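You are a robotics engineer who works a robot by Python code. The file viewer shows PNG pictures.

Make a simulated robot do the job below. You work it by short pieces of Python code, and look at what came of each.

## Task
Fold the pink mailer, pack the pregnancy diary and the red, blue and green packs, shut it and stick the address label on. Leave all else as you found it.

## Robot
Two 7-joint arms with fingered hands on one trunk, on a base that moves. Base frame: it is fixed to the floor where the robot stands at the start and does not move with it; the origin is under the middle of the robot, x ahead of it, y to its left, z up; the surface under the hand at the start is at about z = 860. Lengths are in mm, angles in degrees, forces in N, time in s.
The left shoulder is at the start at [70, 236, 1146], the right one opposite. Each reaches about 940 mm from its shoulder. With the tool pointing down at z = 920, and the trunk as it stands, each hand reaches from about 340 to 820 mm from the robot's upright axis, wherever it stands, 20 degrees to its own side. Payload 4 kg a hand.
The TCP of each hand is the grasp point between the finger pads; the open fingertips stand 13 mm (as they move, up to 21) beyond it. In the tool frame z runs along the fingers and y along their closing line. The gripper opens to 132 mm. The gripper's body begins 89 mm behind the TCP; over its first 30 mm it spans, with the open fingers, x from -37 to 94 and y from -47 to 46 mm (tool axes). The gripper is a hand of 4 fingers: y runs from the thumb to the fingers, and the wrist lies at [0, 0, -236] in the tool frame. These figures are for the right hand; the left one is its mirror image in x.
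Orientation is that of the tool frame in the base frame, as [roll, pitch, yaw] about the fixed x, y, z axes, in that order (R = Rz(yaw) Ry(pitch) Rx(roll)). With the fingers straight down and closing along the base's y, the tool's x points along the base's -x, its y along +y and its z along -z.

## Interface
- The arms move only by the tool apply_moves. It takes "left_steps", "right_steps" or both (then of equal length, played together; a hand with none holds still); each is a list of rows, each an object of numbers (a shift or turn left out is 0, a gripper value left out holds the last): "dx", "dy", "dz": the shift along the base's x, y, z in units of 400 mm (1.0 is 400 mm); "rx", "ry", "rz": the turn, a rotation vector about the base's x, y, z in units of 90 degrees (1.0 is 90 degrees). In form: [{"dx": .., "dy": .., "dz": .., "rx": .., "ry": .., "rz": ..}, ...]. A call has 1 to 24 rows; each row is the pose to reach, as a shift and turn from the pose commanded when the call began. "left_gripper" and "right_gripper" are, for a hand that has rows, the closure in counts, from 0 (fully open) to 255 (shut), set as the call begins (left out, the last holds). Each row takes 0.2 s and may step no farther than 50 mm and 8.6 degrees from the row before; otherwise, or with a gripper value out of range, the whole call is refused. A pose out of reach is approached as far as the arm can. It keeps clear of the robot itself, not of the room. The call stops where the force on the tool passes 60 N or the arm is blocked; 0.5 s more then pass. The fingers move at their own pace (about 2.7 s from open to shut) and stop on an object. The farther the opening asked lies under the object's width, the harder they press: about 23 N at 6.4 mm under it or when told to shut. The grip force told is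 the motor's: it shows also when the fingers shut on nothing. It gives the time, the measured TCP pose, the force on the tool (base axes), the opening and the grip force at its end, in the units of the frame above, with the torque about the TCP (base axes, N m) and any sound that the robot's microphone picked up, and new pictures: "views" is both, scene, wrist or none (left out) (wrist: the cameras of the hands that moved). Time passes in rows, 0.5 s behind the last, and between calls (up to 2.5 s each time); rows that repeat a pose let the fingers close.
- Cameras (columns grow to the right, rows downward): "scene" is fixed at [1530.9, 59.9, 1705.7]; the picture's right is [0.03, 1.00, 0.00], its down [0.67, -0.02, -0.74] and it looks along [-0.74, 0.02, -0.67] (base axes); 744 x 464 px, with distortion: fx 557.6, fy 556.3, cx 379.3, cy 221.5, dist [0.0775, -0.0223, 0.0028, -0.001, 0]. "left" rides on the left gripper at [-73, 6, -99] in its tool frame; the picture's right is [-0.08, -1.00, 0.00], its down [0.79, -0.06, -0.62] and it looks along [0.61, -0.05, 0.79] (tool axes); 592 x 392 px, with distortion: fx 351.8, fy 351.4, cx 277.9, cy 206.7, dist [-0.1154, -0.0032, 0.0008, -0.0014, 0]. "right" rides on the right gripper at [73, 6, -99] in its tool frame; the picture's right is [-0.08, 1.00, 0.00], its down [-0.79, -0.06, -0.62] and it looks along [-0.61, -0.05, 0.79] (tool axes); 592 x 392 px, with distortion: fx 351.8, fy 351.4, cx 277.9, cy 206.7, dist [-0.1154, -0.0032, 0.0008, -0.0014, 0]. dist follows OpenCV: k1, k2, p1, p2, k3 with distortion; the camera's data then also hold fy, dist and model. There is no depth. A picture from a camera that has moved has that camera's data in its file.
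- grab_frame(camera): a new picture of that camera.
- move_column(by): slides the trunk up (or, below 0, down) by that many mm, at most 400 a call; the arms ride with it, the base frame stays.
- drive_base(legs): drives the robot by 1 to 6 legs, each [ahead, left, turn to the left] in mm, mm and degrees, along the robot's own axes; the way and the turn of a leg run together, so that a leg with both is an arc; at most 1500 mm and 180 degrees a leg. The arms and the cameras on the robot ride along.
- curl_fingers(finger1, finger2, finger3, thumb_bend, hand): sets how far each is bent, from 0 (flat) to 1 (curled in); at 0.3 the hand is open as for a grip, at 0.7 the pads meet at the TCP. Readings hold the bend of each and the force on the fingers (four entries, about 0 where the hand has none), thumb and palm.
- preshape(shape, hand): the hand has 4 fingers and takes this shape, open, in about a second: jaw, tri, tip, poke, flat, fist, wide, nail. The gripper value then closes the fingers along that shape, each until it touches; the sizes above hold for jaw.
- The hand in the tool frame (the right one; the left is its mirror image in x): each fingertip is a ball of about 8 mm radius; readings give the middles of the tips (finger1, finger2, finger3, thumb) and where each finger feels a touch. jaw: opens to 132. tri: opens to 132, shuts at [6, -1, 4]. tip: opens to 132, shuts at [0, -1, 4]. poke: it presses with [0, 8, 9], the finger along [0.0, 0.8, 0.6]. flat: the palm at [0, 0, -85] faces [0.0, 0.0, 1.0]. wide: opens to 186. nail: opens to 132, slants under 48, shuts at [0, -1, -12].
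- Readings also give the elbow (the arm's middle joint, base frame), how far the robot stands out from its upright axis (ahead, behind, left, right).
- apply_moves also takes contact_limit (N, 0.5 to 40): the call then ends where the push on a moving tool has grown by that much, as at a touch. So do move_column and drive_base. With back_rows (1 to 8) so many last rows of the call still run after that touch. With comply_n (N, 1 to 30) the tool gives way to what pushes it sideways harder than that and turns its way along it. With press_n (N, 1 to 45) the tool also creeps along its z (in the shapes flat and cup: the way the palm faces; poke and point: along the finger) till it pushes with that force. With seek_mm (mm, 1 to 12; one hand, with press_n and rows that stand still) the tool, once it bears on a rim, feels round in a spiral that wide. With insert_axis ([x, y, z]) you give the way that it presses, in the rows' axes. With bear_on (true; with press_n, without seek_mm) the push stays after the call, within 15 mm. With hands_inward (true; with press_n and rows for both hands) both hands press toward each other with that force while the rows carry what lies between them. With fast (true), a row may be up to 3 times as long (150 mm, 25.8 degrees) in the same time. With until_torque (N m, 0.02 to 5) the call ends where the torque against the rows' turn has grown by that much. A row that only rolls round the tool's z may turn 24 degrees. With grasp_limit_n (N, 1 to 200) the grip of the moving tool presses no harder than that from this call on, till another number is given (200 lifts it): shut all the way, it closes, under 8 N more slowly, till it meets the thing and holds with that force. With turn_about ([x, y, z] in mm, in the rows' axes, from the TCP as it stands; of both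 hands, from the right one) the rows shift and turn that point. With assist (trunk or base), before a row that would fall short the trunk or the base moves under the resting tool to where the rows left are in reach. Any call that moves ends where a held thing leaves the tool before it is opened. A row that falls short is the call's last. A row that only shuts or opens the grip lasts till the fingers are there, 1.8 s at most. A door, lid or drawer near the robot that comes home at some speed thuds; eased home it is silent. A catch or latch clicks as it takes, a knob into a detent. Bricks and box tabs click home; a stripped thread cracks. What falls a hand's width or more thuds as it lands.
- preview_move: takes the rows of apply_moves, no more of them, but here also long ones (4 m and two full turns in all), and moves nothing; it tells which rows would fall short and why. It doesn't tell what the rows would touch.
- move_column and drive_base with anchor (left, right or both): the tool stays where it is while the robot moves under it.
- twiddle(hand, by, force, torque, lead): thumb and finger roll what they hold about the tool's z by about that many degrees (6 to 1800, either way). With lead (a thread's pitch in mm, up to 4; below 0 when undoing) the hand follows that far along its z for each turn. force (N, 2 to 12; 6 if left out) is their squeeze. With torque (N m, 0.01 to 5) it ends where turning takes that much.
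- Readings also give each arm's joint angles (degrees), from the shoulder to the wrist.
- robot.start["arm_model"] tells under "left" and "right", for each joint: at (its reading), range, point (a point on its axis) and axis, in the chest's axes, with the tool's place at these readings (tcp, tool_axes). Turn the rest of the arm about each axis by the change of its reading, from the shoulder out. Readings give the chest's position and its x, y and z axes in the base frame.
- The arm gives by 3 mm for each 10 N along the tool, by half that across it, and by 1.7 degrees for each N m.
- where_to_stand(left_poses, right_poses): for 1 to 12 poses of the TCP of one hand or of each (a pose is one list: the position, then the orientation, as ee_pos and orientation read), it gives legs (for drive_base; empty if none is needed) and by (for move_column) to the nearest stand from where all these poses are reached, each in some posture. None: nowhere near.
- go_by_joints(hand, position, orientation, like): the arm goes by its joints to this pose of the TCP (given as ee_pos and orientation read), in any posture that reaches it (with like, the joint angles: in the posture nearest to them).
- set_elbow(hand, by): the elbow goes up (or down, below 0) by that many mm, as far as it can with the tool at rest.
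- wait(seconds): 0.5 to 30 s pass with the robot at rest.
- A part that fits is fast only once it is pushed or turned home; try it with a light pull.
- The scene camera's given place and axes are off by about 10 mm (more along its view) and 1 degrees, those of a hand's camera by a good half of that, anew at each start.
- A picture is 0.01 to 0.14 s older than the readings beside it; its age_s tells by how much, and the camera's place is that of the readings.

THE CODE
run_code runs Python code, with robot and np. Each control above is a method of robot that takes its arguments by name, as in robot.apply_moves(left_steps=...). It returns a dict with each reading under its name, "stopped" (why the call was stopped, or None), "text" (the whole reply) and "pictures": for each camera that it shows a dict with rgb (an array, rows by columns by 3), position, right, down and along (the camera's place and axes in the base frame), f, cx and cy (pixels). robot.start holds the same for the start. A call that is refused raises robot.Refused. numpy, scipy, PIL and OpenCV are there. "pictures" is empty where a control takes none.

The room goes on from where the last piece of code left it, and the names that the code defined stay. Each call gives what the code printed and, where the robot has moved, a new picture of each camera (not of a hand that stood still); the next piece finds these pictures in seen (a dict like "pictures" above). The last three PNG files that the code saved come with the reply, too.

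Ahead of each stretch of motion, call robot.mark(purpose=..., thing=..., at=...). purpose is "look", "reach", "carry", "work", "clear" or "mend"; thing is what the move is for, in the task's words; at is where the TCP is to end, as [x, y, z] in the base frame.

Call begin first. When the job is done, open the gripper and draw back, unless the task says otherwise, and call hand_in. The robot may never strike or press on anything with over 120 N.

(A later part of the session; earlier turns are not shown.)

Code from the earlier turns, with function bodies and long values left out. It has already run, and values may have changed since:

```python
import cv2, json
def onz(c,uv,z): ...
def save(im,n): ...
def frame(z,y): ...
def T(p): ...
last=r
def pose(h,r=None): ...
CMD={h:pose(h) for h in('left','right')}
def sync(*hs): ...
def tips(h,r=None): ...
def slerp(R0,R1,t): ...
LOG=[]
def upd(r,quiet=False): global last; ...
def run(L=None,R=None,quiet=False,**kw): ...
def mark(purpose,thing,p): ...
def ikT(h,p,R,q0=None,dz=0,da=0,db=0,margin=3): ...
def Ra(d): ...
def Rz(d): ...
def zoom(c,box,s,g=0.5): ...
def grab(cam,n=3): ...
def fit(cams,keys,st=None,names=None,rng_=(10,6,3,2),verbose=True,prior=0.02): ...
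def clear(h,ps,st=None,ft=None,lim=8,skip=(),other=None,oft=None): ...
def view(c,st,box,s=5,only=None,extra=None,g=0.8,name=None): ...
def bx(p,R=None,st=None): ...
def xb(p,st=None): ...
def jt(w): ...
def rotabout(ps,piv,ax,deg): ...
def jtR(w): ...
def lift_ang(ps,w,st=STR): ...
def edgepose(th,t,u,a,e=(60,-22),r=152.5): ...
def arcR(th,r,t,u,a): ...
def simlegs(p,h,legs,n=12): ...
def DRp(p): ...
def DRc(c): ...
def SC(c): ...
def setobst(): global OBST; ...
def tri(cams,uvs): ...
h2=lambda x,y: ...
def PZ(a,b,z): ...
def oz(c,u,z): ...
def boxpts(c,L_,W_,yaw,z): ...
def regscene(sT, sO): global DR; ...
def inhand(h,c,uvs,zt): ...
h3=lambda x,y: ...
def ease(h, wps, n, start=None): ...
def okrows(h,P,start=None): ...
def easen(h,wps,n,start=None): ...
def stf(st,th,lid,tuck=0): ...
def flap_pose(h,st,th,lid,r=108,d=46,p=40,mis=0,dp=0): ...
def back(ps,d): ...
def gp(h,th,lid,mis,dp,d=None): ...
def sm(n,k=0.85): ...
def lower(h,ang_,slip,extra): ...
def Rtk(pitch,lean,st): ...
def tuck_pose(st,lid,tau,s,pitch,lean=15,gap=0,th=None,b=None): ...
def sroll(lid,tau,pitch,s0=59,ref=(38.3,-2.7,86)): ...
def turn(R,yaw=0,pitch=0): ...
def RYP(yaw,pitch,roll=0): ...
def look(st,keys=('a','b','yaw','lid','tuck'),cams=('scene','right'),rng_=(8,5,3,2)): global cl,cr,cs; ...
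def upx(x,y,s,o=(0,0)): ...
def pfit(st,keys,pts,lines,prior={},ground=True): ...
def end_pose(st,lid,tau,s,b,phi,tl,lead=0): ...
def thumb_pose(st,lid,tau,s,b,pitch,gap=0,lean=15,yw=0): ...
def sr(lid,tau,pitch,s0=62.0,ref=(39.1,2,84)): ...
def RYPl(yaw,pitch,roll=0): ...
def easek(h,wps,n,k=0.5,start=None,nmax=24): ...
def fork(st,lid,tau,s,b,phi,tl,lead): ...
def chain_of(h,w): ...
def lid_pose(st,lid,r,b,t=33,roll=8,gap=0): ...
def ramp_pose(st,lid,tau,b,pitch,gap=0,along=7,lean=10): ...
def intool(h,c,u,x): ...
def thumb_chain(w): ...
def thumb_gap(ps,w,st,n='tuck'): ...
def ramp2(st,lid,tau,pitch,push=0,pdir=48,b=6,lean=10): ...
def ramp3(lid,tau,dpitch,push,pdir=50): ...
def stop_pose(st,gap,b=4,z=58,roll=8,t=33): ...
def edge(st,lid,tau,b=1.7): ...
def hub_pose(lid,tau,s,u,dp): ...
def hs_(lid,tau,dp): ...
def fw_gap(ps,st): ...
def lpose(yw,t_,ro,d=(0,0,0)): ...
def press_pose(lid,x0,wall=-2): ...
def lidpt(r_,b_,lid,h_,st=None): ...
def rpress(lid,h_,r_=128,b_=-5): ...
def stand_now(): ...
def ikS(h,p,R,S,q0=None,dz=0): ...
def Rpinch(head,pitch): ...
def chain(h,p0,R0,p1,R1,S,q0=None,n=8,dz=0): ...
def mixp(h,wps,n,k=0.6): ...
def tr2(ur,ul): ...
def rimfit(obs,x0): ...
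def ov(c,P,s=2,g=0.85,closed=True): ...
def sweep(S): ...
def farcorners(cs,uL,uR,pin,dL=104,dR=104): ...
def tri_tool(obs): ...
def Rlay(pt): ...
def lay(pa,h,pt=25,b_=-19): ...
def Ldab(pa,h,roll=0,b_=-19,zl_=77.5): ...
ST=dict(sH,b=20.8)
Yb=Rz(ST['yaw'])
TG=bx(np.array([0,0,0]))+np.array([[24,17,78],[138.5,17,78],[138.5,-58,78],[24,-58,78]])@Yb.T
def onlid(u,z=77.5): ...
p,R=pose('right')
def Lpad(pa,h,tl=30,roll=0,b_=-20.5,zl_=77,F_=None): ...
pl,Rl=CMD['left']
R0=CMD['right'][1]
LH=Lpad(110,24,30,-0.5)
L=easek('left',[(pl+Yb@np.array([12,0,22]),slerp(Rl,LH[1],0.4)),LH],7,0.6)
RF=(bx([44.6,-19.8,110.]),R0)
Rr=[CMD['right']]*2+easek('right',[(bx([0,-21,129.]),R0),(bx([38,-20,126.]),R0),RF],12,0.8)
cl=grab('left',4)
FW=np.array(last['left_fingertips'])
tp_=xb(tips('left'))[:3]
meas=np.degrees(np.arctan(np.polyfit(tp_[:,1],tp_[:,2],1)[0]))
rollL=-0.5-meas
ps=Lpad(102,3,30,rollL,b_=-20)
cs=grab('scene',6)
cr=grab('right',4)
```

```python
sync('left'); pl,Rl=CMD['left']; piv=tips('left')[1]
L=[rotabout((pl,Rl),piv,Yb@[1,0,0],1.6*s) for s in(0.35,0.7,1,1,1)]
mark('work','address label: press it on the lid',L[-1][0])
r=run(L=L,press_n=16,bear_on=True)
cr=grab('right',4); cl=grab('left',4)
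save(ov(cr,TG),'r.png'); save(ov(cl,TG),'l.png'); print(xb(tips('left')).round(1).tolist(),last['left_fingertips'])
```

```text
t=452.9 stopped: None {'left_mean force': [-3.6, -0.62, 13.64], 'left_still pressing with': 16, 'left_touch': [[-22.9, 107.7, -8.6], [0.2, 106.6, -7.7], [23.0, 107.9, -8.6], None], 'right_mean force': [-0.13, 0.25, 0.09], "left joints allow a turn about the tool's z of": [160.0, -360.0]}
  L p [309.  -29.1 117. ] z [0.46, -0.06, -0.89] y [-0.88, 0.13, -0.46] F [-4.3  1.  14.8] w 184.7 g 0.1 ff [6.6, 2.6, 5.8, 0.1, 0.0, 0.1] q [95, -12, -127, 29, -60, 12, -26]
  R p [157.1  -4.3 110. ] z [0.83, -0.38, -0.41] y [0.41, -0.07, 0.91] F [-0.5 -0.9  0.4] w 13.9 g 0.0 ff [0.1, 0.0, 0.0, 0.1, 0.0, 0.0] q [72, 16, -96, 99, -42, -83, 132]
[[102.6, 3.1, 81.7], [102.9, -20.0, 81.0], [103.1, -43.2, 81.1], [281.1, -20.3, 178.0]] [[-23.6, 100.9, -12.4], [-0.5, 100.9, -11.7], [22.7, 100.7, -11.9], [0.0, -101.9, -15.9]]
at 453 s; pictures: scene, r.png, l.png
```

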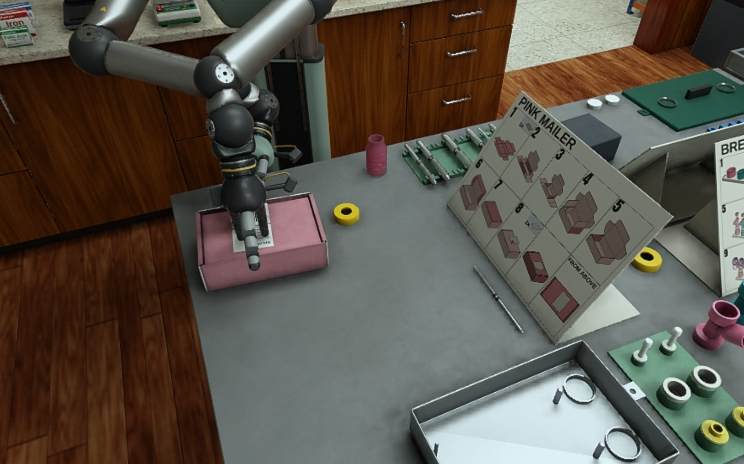

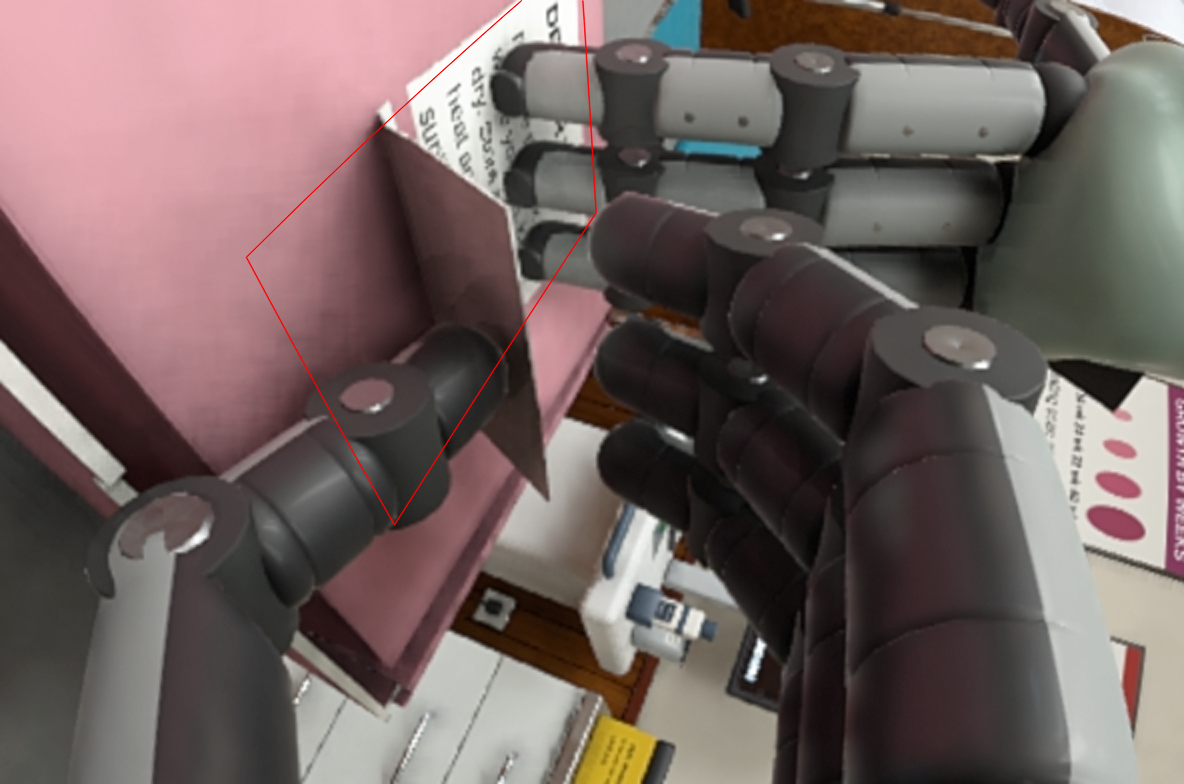

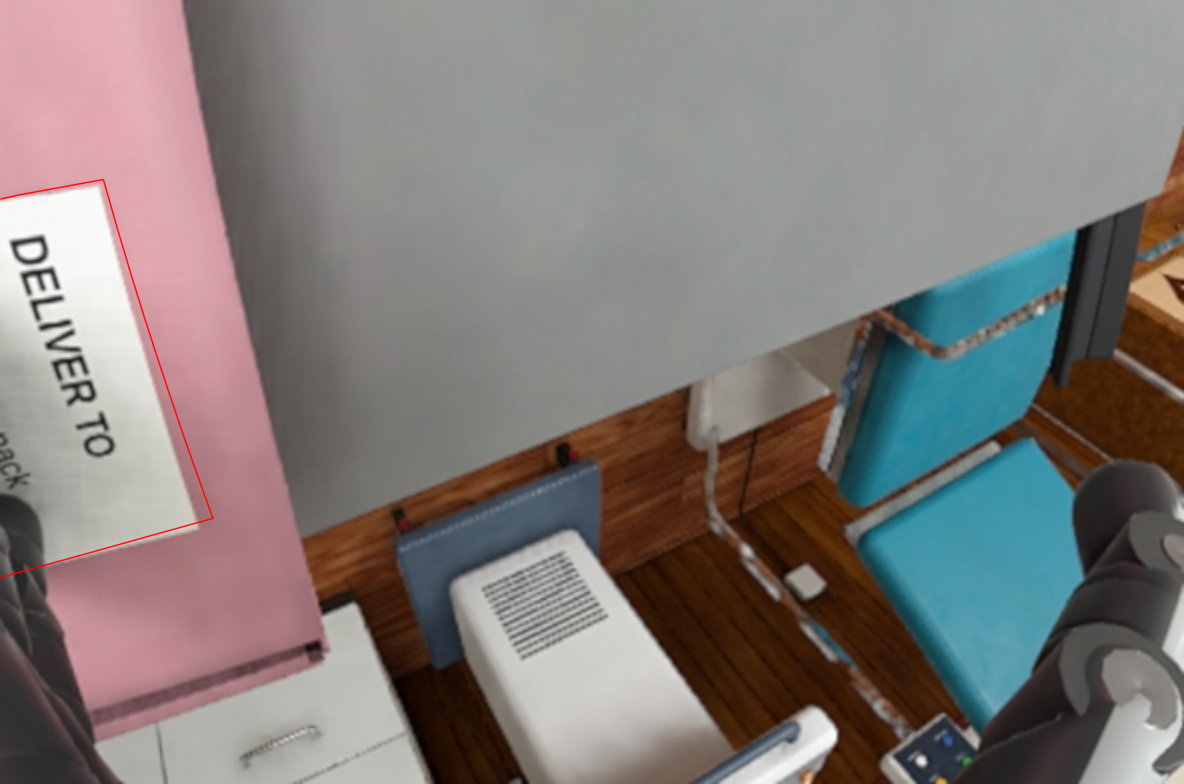

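```python
p0,R0=CMD['right']
Rr=easek('right',[(p0+Yb@np.array([-26,1,1]),R0),(p0+Yb@np.array([-62,-4,14]),R0)],8,0.7)
mark('clear','address label',Rr[-1][0])
r=run(R=Rr)
cs=grab('scene',6); cr=grab('right',6); cl=grab('left',4)
save(ov(cr,TG),'r.png'); save(ov(cl,TG),'l.png'); save(ov(cs,TG,s=6,g=1.0)[130*6:300*6,170*6:350*6],'s.png')
```

```text
t=455.8 stopped: None {'left_still pressing with': 16, 'left_touch': [[-22.6, 110.1, -10.0], [0.2, 109.1, -10.1], [23.1, 106.6, -9.4], None], "right joints allow a turn about the tool's z of": [120.0, -320.0]}
  L p [311.7 -29.5 116.3] z [0.46, -0.07, -0.89] y [-0.88, 0.13, -0.46] F [-0.2 -0.2 18.2] w 185.9 g 0.0 ff [6.3, 5.3, 7.4, 0.1, 0.0, 0.0] q [95, -12, -128, 27, -60, 12, -27]
  R p [ 95.9   0.  122.9] z [0.83, -0.38, -0.41] y [0.41, -0.07, 0.91] F [0.4 0.4 0. ] w 13.9 g 0.1 ff [0.0, 0.0, 0.0, 0.0, 0.1, 0.0] q [61, 21, -85, 112, -48, -94, 128]
at 456 s; pictures: scene, right, left, r.png, l.png, s.png
```

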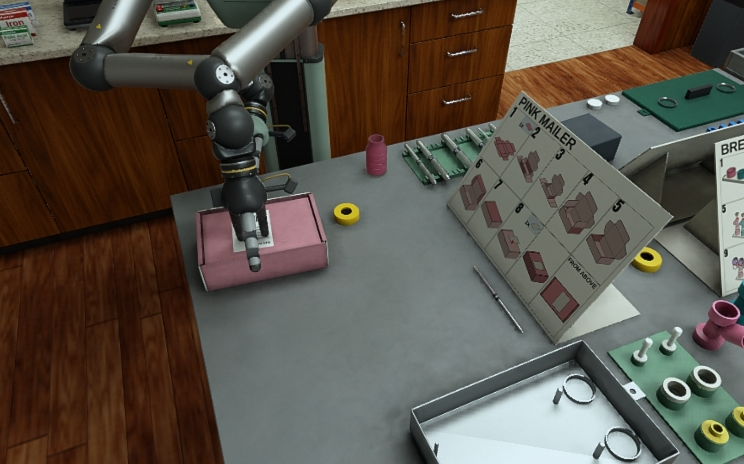

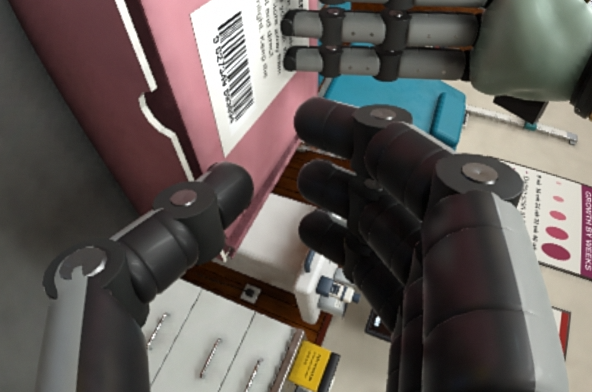

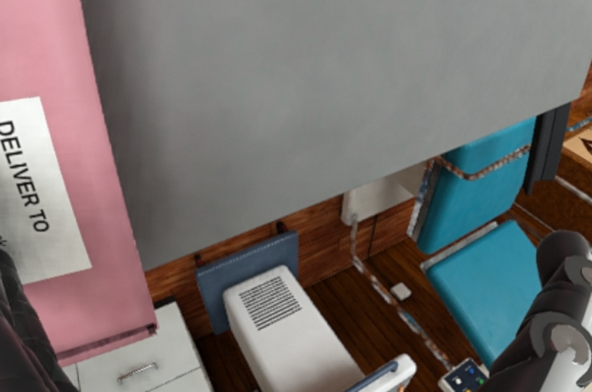

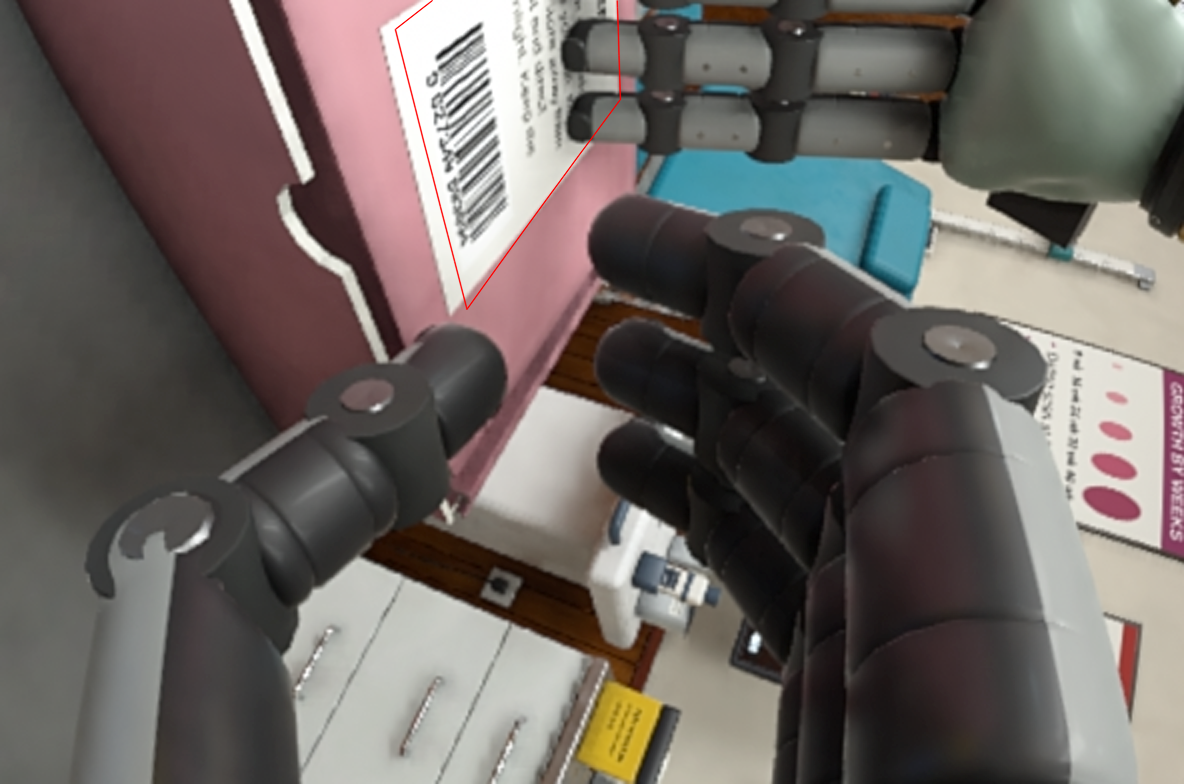

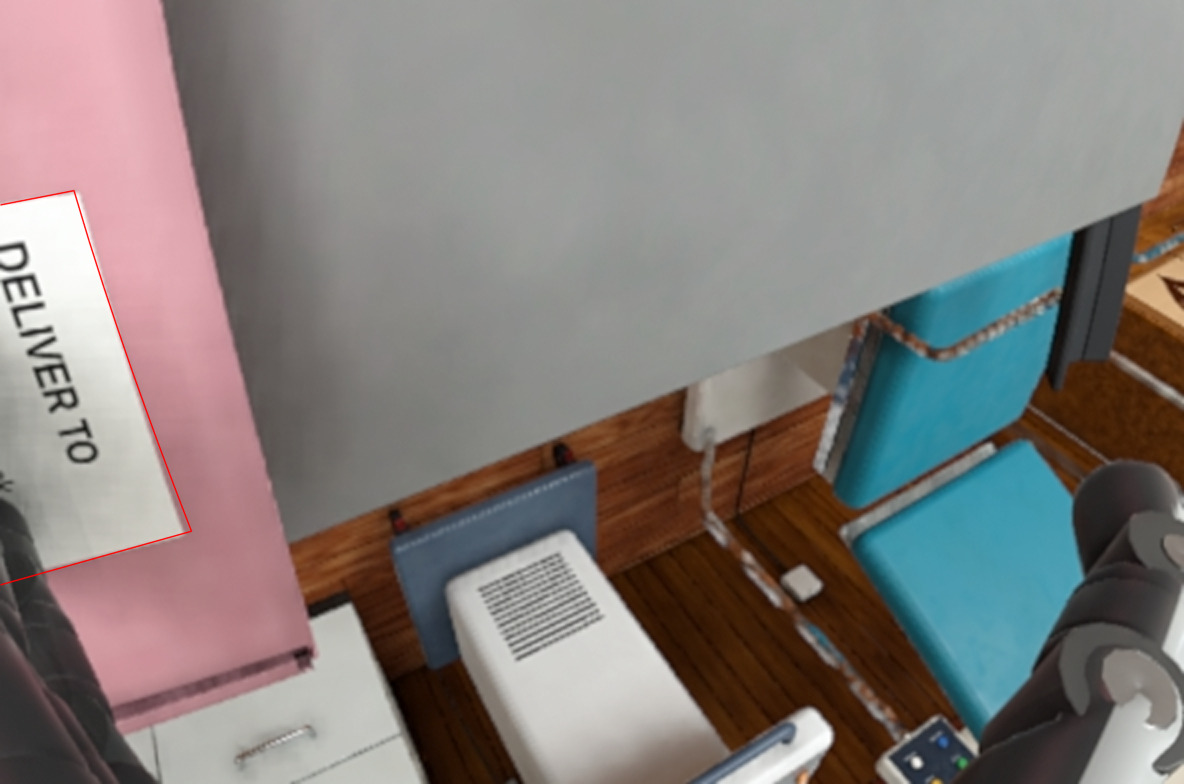

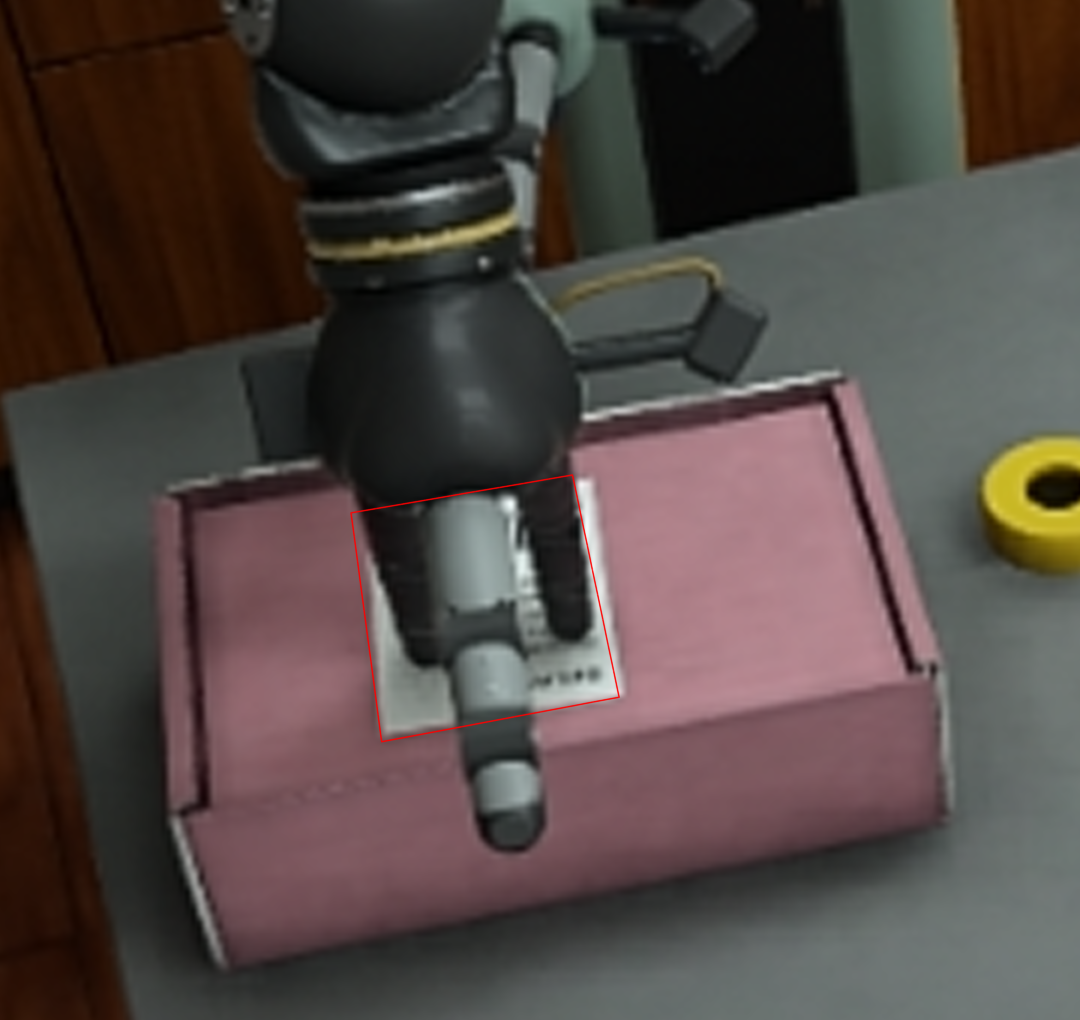

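```python
p0,R0=CMD['right']
RK=(bx([-70,-120,175.]),Yb@Rpinch(10,38))
Rr=easek('right',[(p0+Yb@np.array([-32,-25,28]),slerp(R0,RK[1],0.35)),RK],10,0.8); qr=None
for ps in Rr[::3]+Rr[-1:]:
    qr,e,_,pt=ikT('right',*ps,q0=qr); print(xb(ps[0]).round(0),np.round(qr).astype(int).tolist(),round(e,1),clear('right',ps,ST,ft=jtR(130),lim=20))
FW=np.array([[-23.4,102.5,-13],[0,102.5,-13],[23.4,102.5,-13],[0,-101.9,-15.9]])
rollD=rollL+1.6
for pa,tl in((127,38),(127,36),(77,30),(54,30),(33,30)):
    ps=Lpad(pa,-12,tl,rollD); q,e,_,_=ikT('left',*ps); print(pa,tl,np.round(q).astype(int).tolist(),round(e,1),clear('left',Lpad(pa,-4,tl,rollD),ST,ft=FW,lim=14,other=RK,oft=jtR(130),skip=('lid','tuck')))
print(xb(oz(cr,(380,27),74.5)).round(1),xb(oz(cr,(450,314),74.5)).round(1),xb(oz(cl,(77,192),76.5)).round(1),xb(oz(cl,(183,535),76.5)).round(1))
```

```text
[-20. -26. 126.] [61, 22, -84, 112, -49, -93, 127] 0.0 
[-46. -47. 149.] [52, 30, -68, 123, -52, -86, 115] 0.2 
[ -64. -100.  169.] [43, 39, -44, 130, -72, -61, 115] 0.1 
[ -70. -120.  175.] [43, 44, -40, 130, -72, -50, 112] 0.0 
[ -70. -120.  175.] [43, 44, -40, 130, -72, -50, 112] 0.0 
127 38 [97, -7, -124, 41, -56, -5, -22] 0.0 
127 36 [96, -9, -126, 36, -56, 0, -24] 0.1 
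77 30 [97, -5, -119, 46, -62, -2, -21] 0.0 
54 30 [99, -2, -117, 55, -63, -6, -17] 0.0 
33 30 [100, 0, -116, 61, -65, -8, -13] 0.1 
[24.  17.1 74.5] [ 20.9 -58.2  74.5] [138.7  16.1  76.5] [136.4 -60.   76.5]
at 456 s; pictures: none, as the robot has not moved
```

```python
pl,Rl=pose('left'); CMD['left']=(pl+Yb@np.array([1.15,0,-4.8]),Lpad(100,0,30,rollD)[1])
H1=Lpad(127,6,36,rollD,b_=-21.5)
L=easek('left',[(CMD['left'][0]+[0,0,19],CMD['left'][1]),H1],8,0.6)
mark('work','address label: press it on along its length',H1[0])
r=run(L=L,R=Rr,right_gripper=77); sync('left')
print(xb(tips('left')).round(1).tolist(),last['left_fingertips'])
cs=grab('scene',6); cr=grab('right',4); cl=grab('left',4)
save(ov(cr,TG),'r.png'); save(ov(cl,TG),'l.png')
```

```text
t=458.9 stopped: None {"left joints allow a turn about the tool's z of": [160.0, -360.0], "right joints allow a turn about the tool's z of": [60.0, -290.0]}
  L p [330.5 -35.8 137.2] z [0.58, -0.08, -0.81] y [-0.8, 0.12, -0.59] F [-0.9  0.   0.3] w 185.9 g 0.2 ff [0.0, 0.0, 0.0, 0.1, 0.1, 0.0] q [98, -9, -126, 37, -57, 1, -22]
  R p [ 30.1 -87.3 173.8] z [0.79, 0.02, -0.62] y [0.62, 0.01, 0.79] F [-0.1  0.8 -0.5] w 130.4 g 0.0 ff [0.1, 0.0, 0.0, 0.1, 0.1, 0.0] q [38, 39, -32, 130, -78, -52, 111]
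[[128.7, 0.2, 87.7], [129.5, -23.7, 87.3], [129.7, -46.7, 87.0], [293.3, -24.1, 210.0]] [[-23.7, 103.2, -13.5], [0.2, 102.7, -12.9], [23.2, 102.7, -12.8], [0.0, -101.9, -15.9]]
at 459 s; pictures: scene, right, left, r.png, l.png
```

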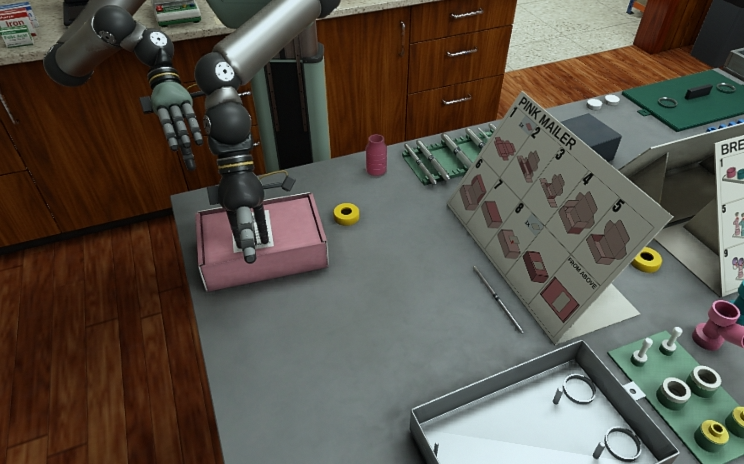

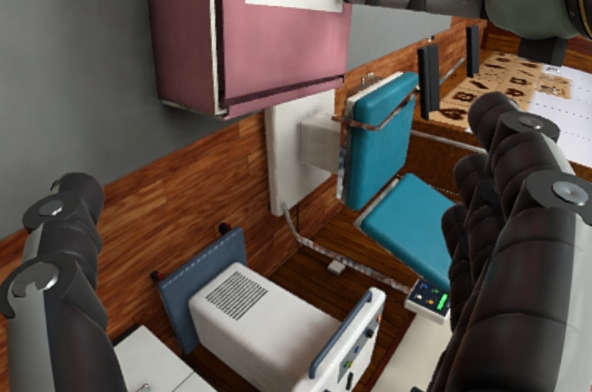

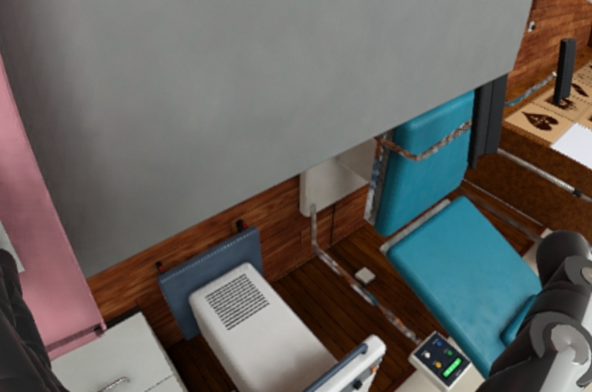

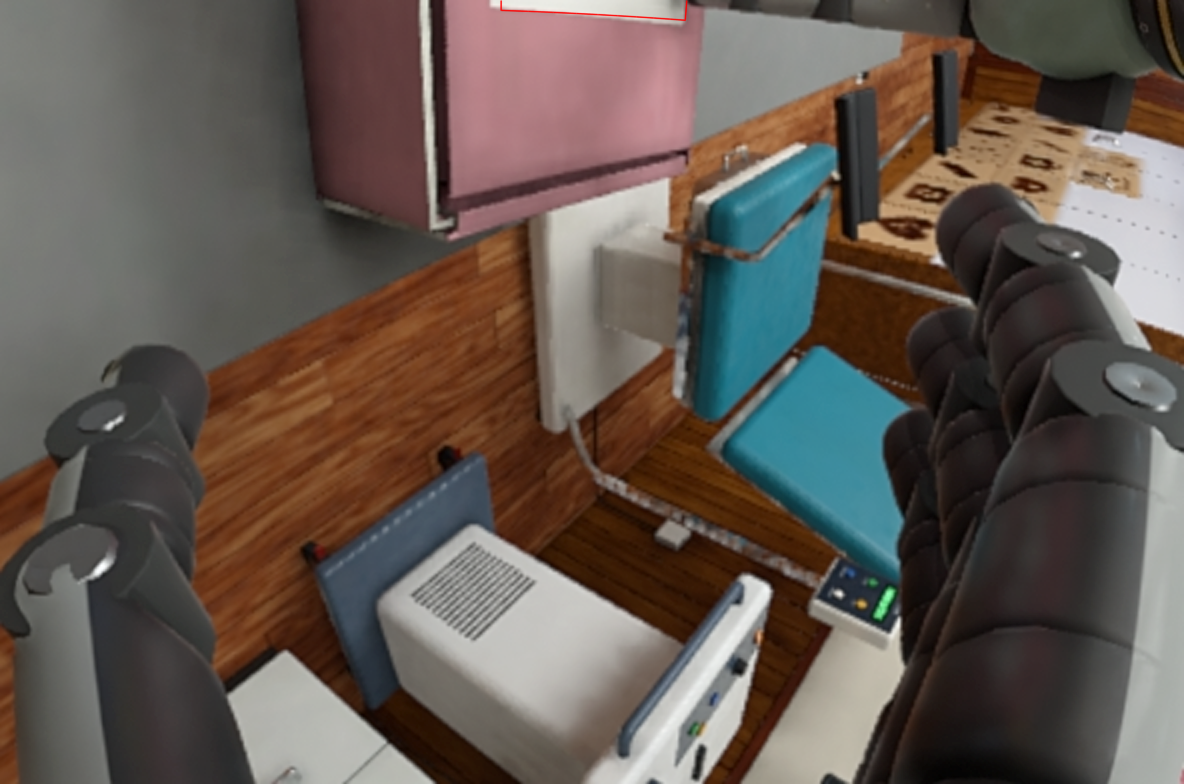

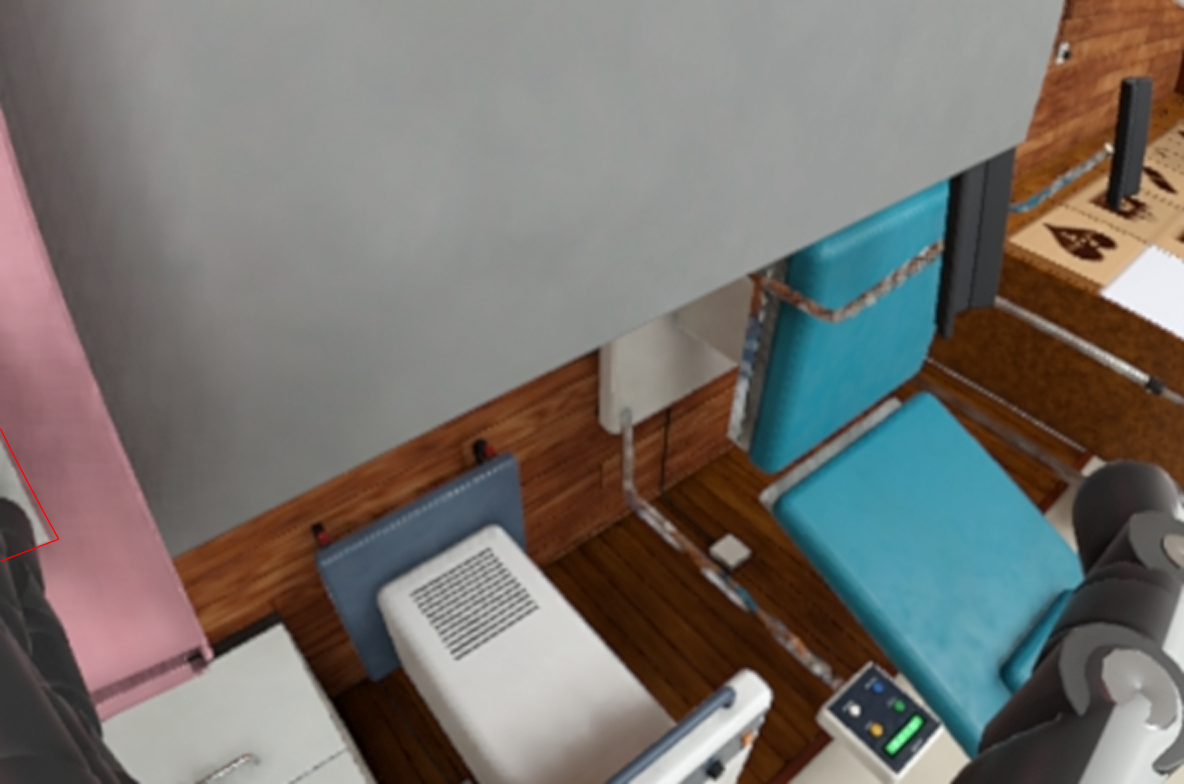

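```python
dz_=0.0; prevp=None
for pa,tl,b_,h in((126.5,36,-21.5,-10.5),(77,30,-21,-12.3),(54,30,-20.5,-13.0),(33,30,-20.5,-13.6)):
    dn=Lpad(pa,h+dz_,tl,rollD,b_=b_)
    if prevp is None: L=[(CMD['left'][0]+(dn[0]-CMD['left'][0])*s,slerp(CMD['left'][1],dn[1],s)) for s in(0.35,0.75,1)]
    else:
        pp,ptl,pb=prevp
        L=[Lpad(pp,-3,ptl,rollD,b_=pb),Lpad(pp-(pp-pa)*0.15,5,ptl,rollD,b_=pb)]
        if pp-pa>30: L+=[Lpad((pp+pa)/2,7,(tl+ptl)/2,rollD,b_=b_)]
        L+=[Lpad(pa+(pp-pa)*0.12,5,tl,rollD,b_=b_),Lpad(pa,-2,tl,rollD,b_=b_),Lpad(pa,(h+dz_)*0.75,tl,rollD,b_=b_),dn]
    mark('work','address label: press it on along its length',dn[0])
    r=run(L=L,quiet=True); CMD['left']=dn; prevp=(pa,tl,b_)
    F=last['left_ft_force']; print(pa,r['stopped'],F,last['left_finger forces'],xb(tips('left'))[:3].round(1).tolist())
    if r['stopped'] or F[2]>25: break
    dz_+=float(np.clip((F[2]-13)*0.4,-1.5,3))
cs=grab('scene',6); cr=grab('right',4)
save(ov(cs,TG,s=6,g=1.0)[130*6:300*6,170*6:350*6],'s.png')
```

```text
126.5 None [2.8, -1.9, 13.1] [6.8, 0.5, 5.4, 0.0, 0.0, 0.0] [[128.4, 2.0, 82.1], [126.4, -20.4, 82.9], [128.4, -43.8, 81.5]]
77 None [5.1, -0.6, 12.7] [9.6, 1.4, 2.0, 0.0, 0.0, 0.1] [[78.0, 4.6, 80.6], [76.2, -18.3, 81.4], [75.4, -41.6, 81.3]]
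54 None [2.1, 1.6, 11.3] [2.7, 2.8, 5.6, 0.1, 0.0, 0.0] [[52.4, 3.7, 80.1], [53.0, -18.8, 80.0], [52.2, -42.1, 80.1]]
33 None [4.3, 0.9, 12.5] [7.7, 1.8, 3.9, 0.0, 0.0, 0.0] [[32.9, 3.4, 78.7], [32.4, -19.5, 79.3], [31.7, -42.8, 79.2]]
at 465 s; pictures: scene, left, s.png
```

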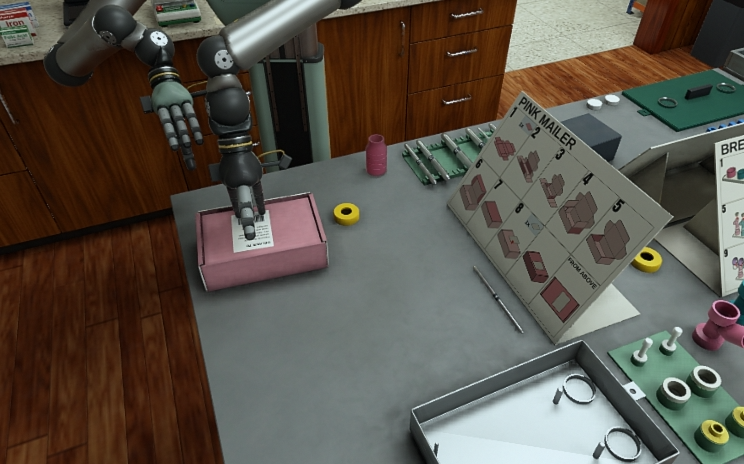

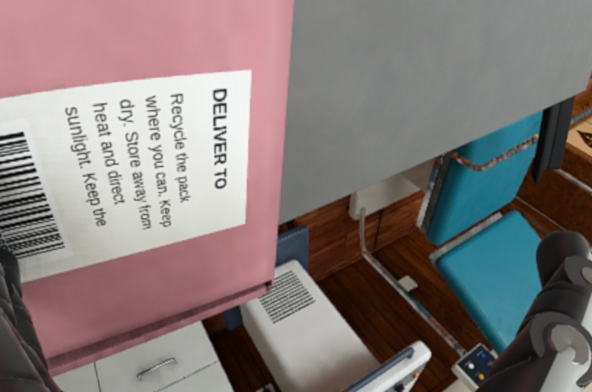

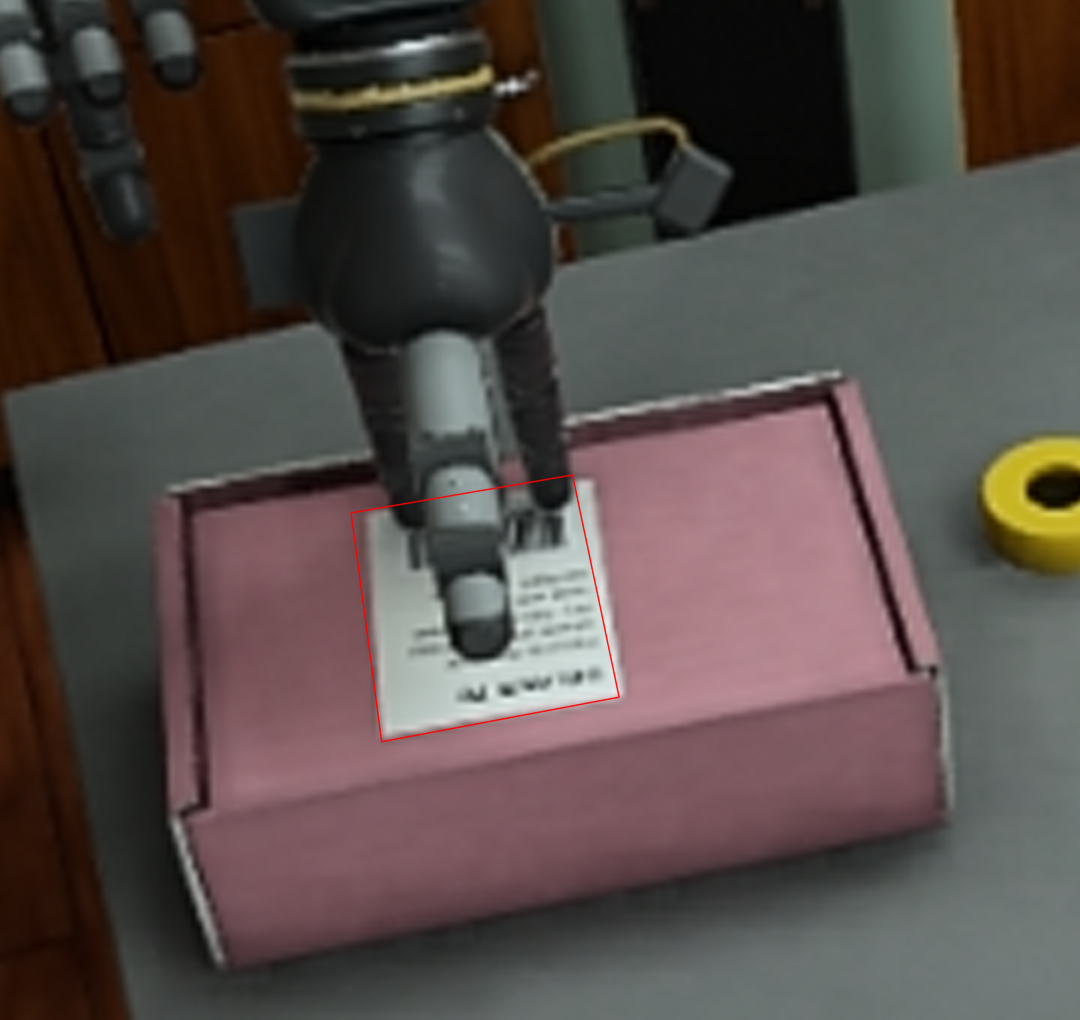

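```python
t_=np.radians(18); RK2=Yb@Rz(12)@frame([np.sin(t_),0,-np.cos(t_)],[-np.cos(t_),0,-np.sin(t_)])
LK=(bx([75,150,235.]),RK2); pl,Rl=CMD['left']
L=easek('left',[(pl+[0,0,45],Rl),(pl+Yb@np.array([-15,70,100]),slerp(Rl,RK2,0.5)),LK],12,0.8); ql=None
for ps in L[2::3]:
    ql,e,_,_=ikT('left',*ps,q0=ql); print(np.round(ql).astype(int).tolist(),round(e,1),clear('left',ps,ST,ft=FW,lim=15,other=CMD['right']))
mark('clear','pink mailer: done, hands clear',LK[0])
r=run(L=L)
cs=grab('scene',8); cr=grab('right',6); cl=grab('left',6)
save(zoom(cs,(180,175,345,305),8,0.9),'s.png'); save(zoom(cl,(0,0,592,392),2.5,0.9),'l.png'); save(zoom(cr,(130,0,380,140),5,0.7),'r.png')
```

```text
[102, 1, -115, 63, -67, -7, -13] 0.3 
[109, 10, -110, 71, -76, -1, -10] 0.2 
[113, 22, -108, 84, -81, 3, -6] 0.0 
[116, 26, -110, 88, -81, 6, -5] 0.0 
t=468.8 stopped: None {"left joints allow a turn about the tool's z of": [180.0, -170.0]}
  L p [213.7 155.6 234.8] z [0.31, 0.01, -0.95] y [-0.95, -0.05, -0.31] F [-0.1  0.3  0.3] w 186.0 g 0.1 ff [0.0, 0.0, 0.0, 0.0, 0.1, 0.0] q [123, 23, -121, 90, -72, 11, 0]
  R p [ 30.1 -86.  174.8] z [0.79, 0.02, -0.62] y [0.62, 0.01, 0.79] F [-0.8  0.3 -0.8] w 130.4 g 0.1 ff [0.0, 0.0, 0.0, 0.1, 0.0, 0.0] q [38, 39, -32, 130, -78, -52, 111]
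at 469 s; pictures: scene, left, s.png, l.png, r.png
```

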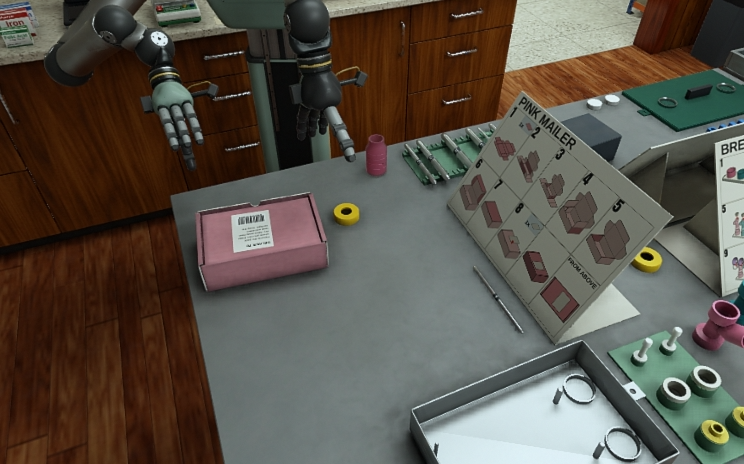

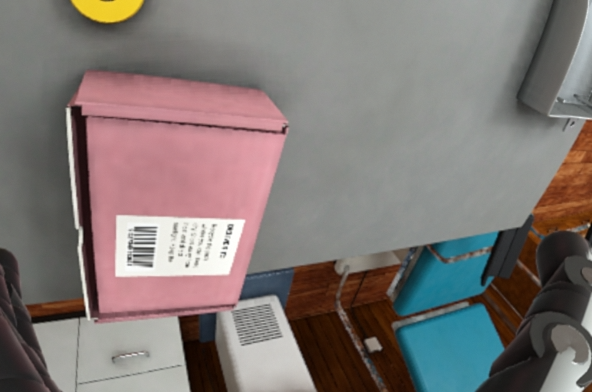

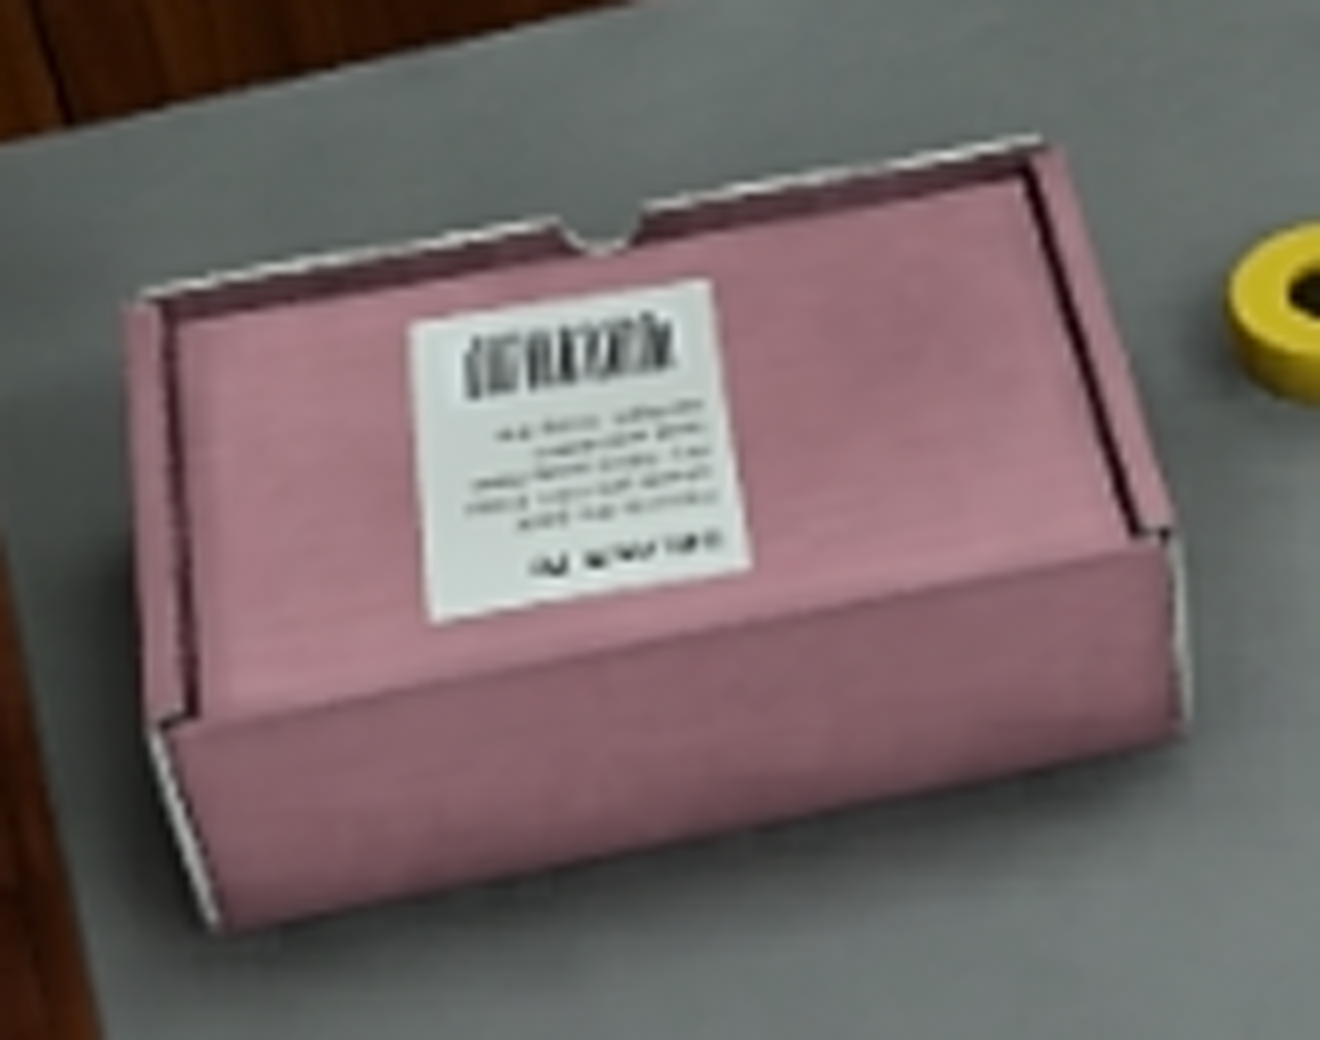

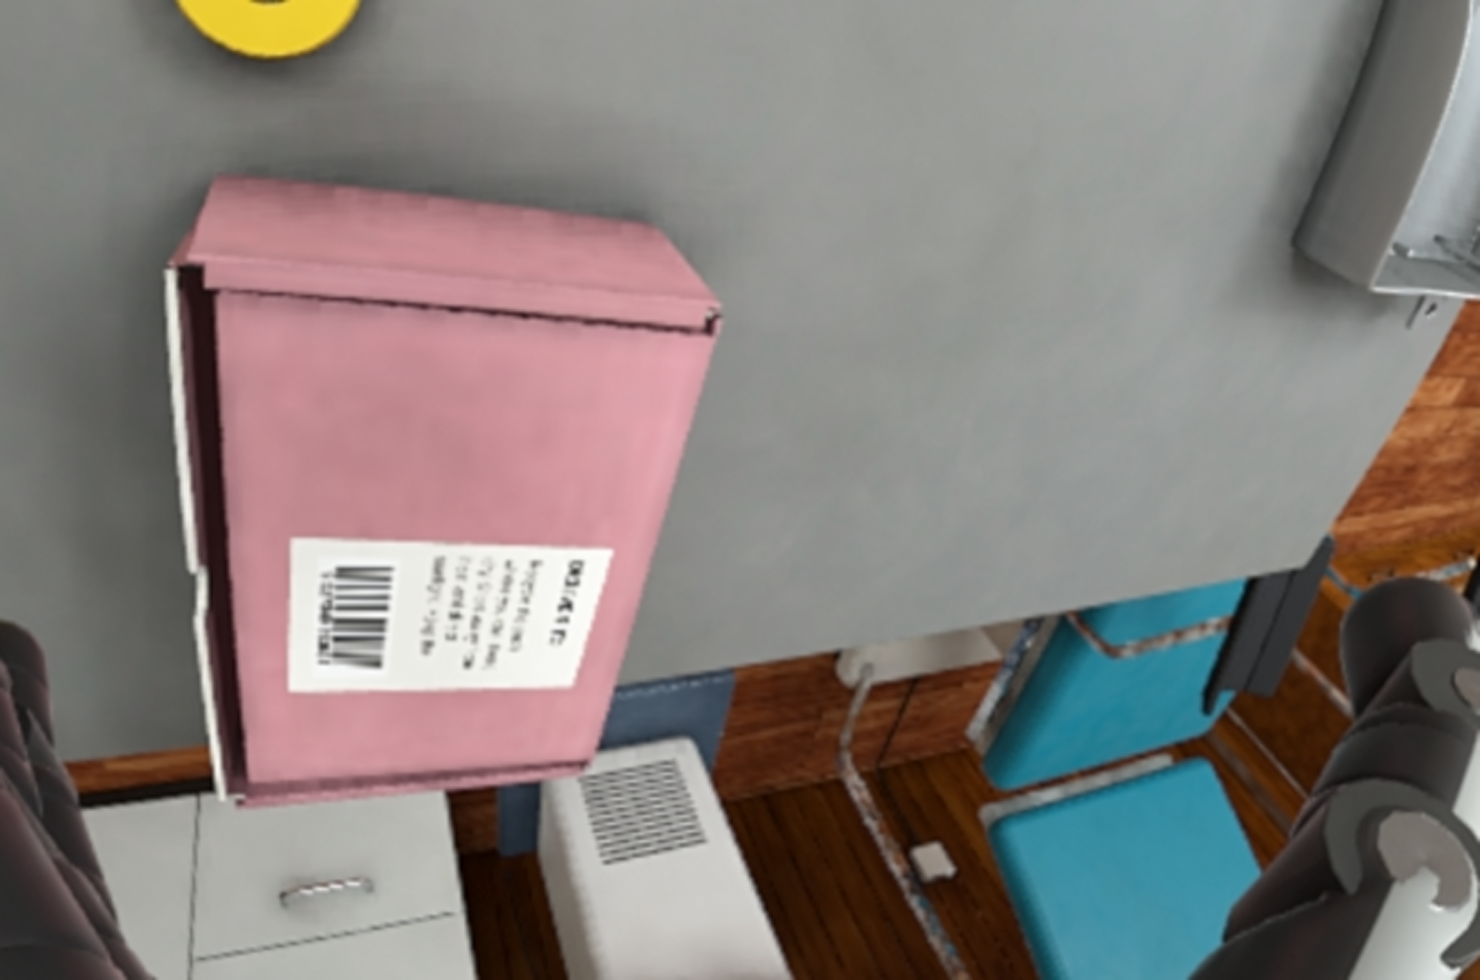

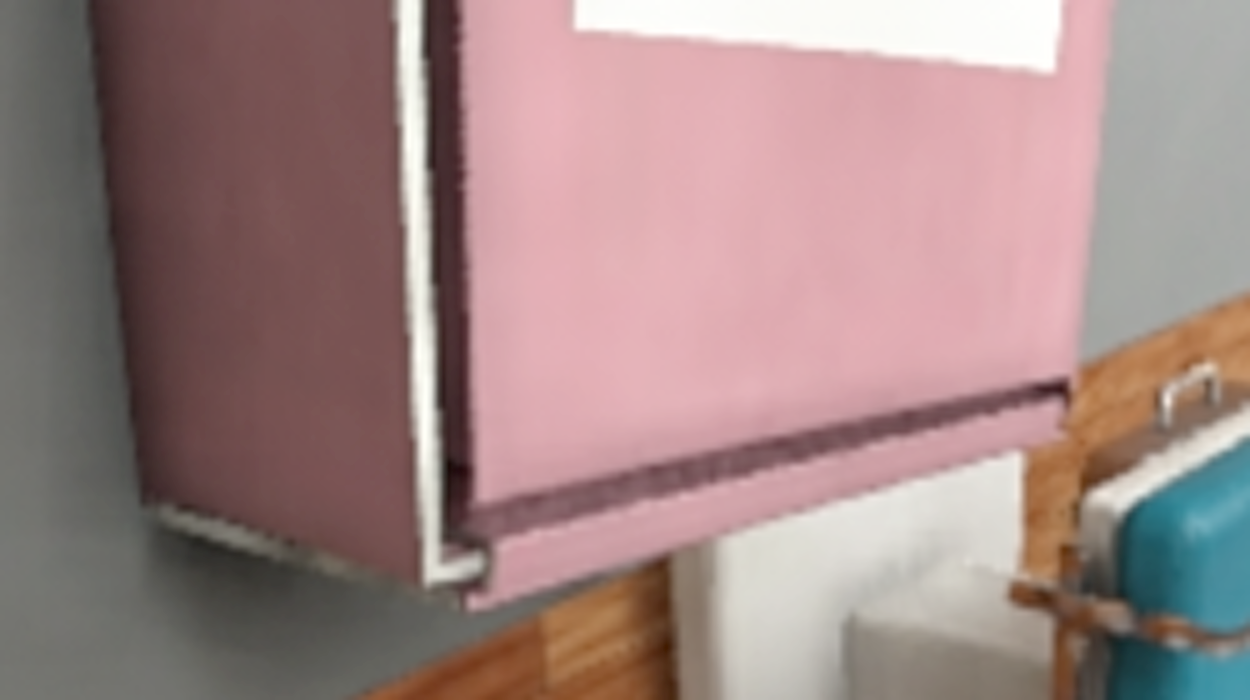

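```python
sF=fit([cs,cl,cr],['a','b','yaw','lid','back','front'],dict(ST,lid=94.5),names=['front','back','lid','outL','outR','topL','topR'],rng_=(4,2,1.5))
sF2=fit([cl],['a','b','yaw','lid','back','front'],sF,names=['front','back','lid','outL','topL','topR'],rng_=(3,2,1.5))
view(cl,sF2,(40,50,320,340),s=3,name='l.png',only=['front','lid','outL','topL','topR'],g=0.7)
st0=robot.start['pictures']['scene']['rgb']
a_=cv2.resize(st0,None,fx=1.6,fy=1.6,interpolation=cv2.INTER_CUBIC); b_=cv2.resize(cs['rgb'],None,fx=1.6,fy=1.6,interpolation=cv2.INTER_CUBIC)
save(np.vstack([a_,b_]),'cmp.png')
g0=cv2.GaussianBlur(st0.astype(np.float32),(0,0),1); g1=cv2.GaussianBlur(cs['rgb'].astype(np.float32),(0,0),1); g1*=np.median(g0/(g1+1e-3),axis=(0,1))
save(cv2.resize(np.clip(np.abs(g0-g1).max(2)*4,0,255).astype(np.uint8),None,fx=1.6,fy=1.6),'d.png')
```

```text
{'a': 115.2, 'b': 19.3, 'yaw': -8.6, 'lid': 88.9, 'back': 90.8, 'front': 83.5} n 691 med 0.51
{'a': 110.2, 'b': 20.0, 'yaw': -8.5, 'lid': 93.1, 'back': 87.1, 'front': 87.5} n 275 med 0.23
at 469 s; pictures: l.png, cmp.png, d.png
```

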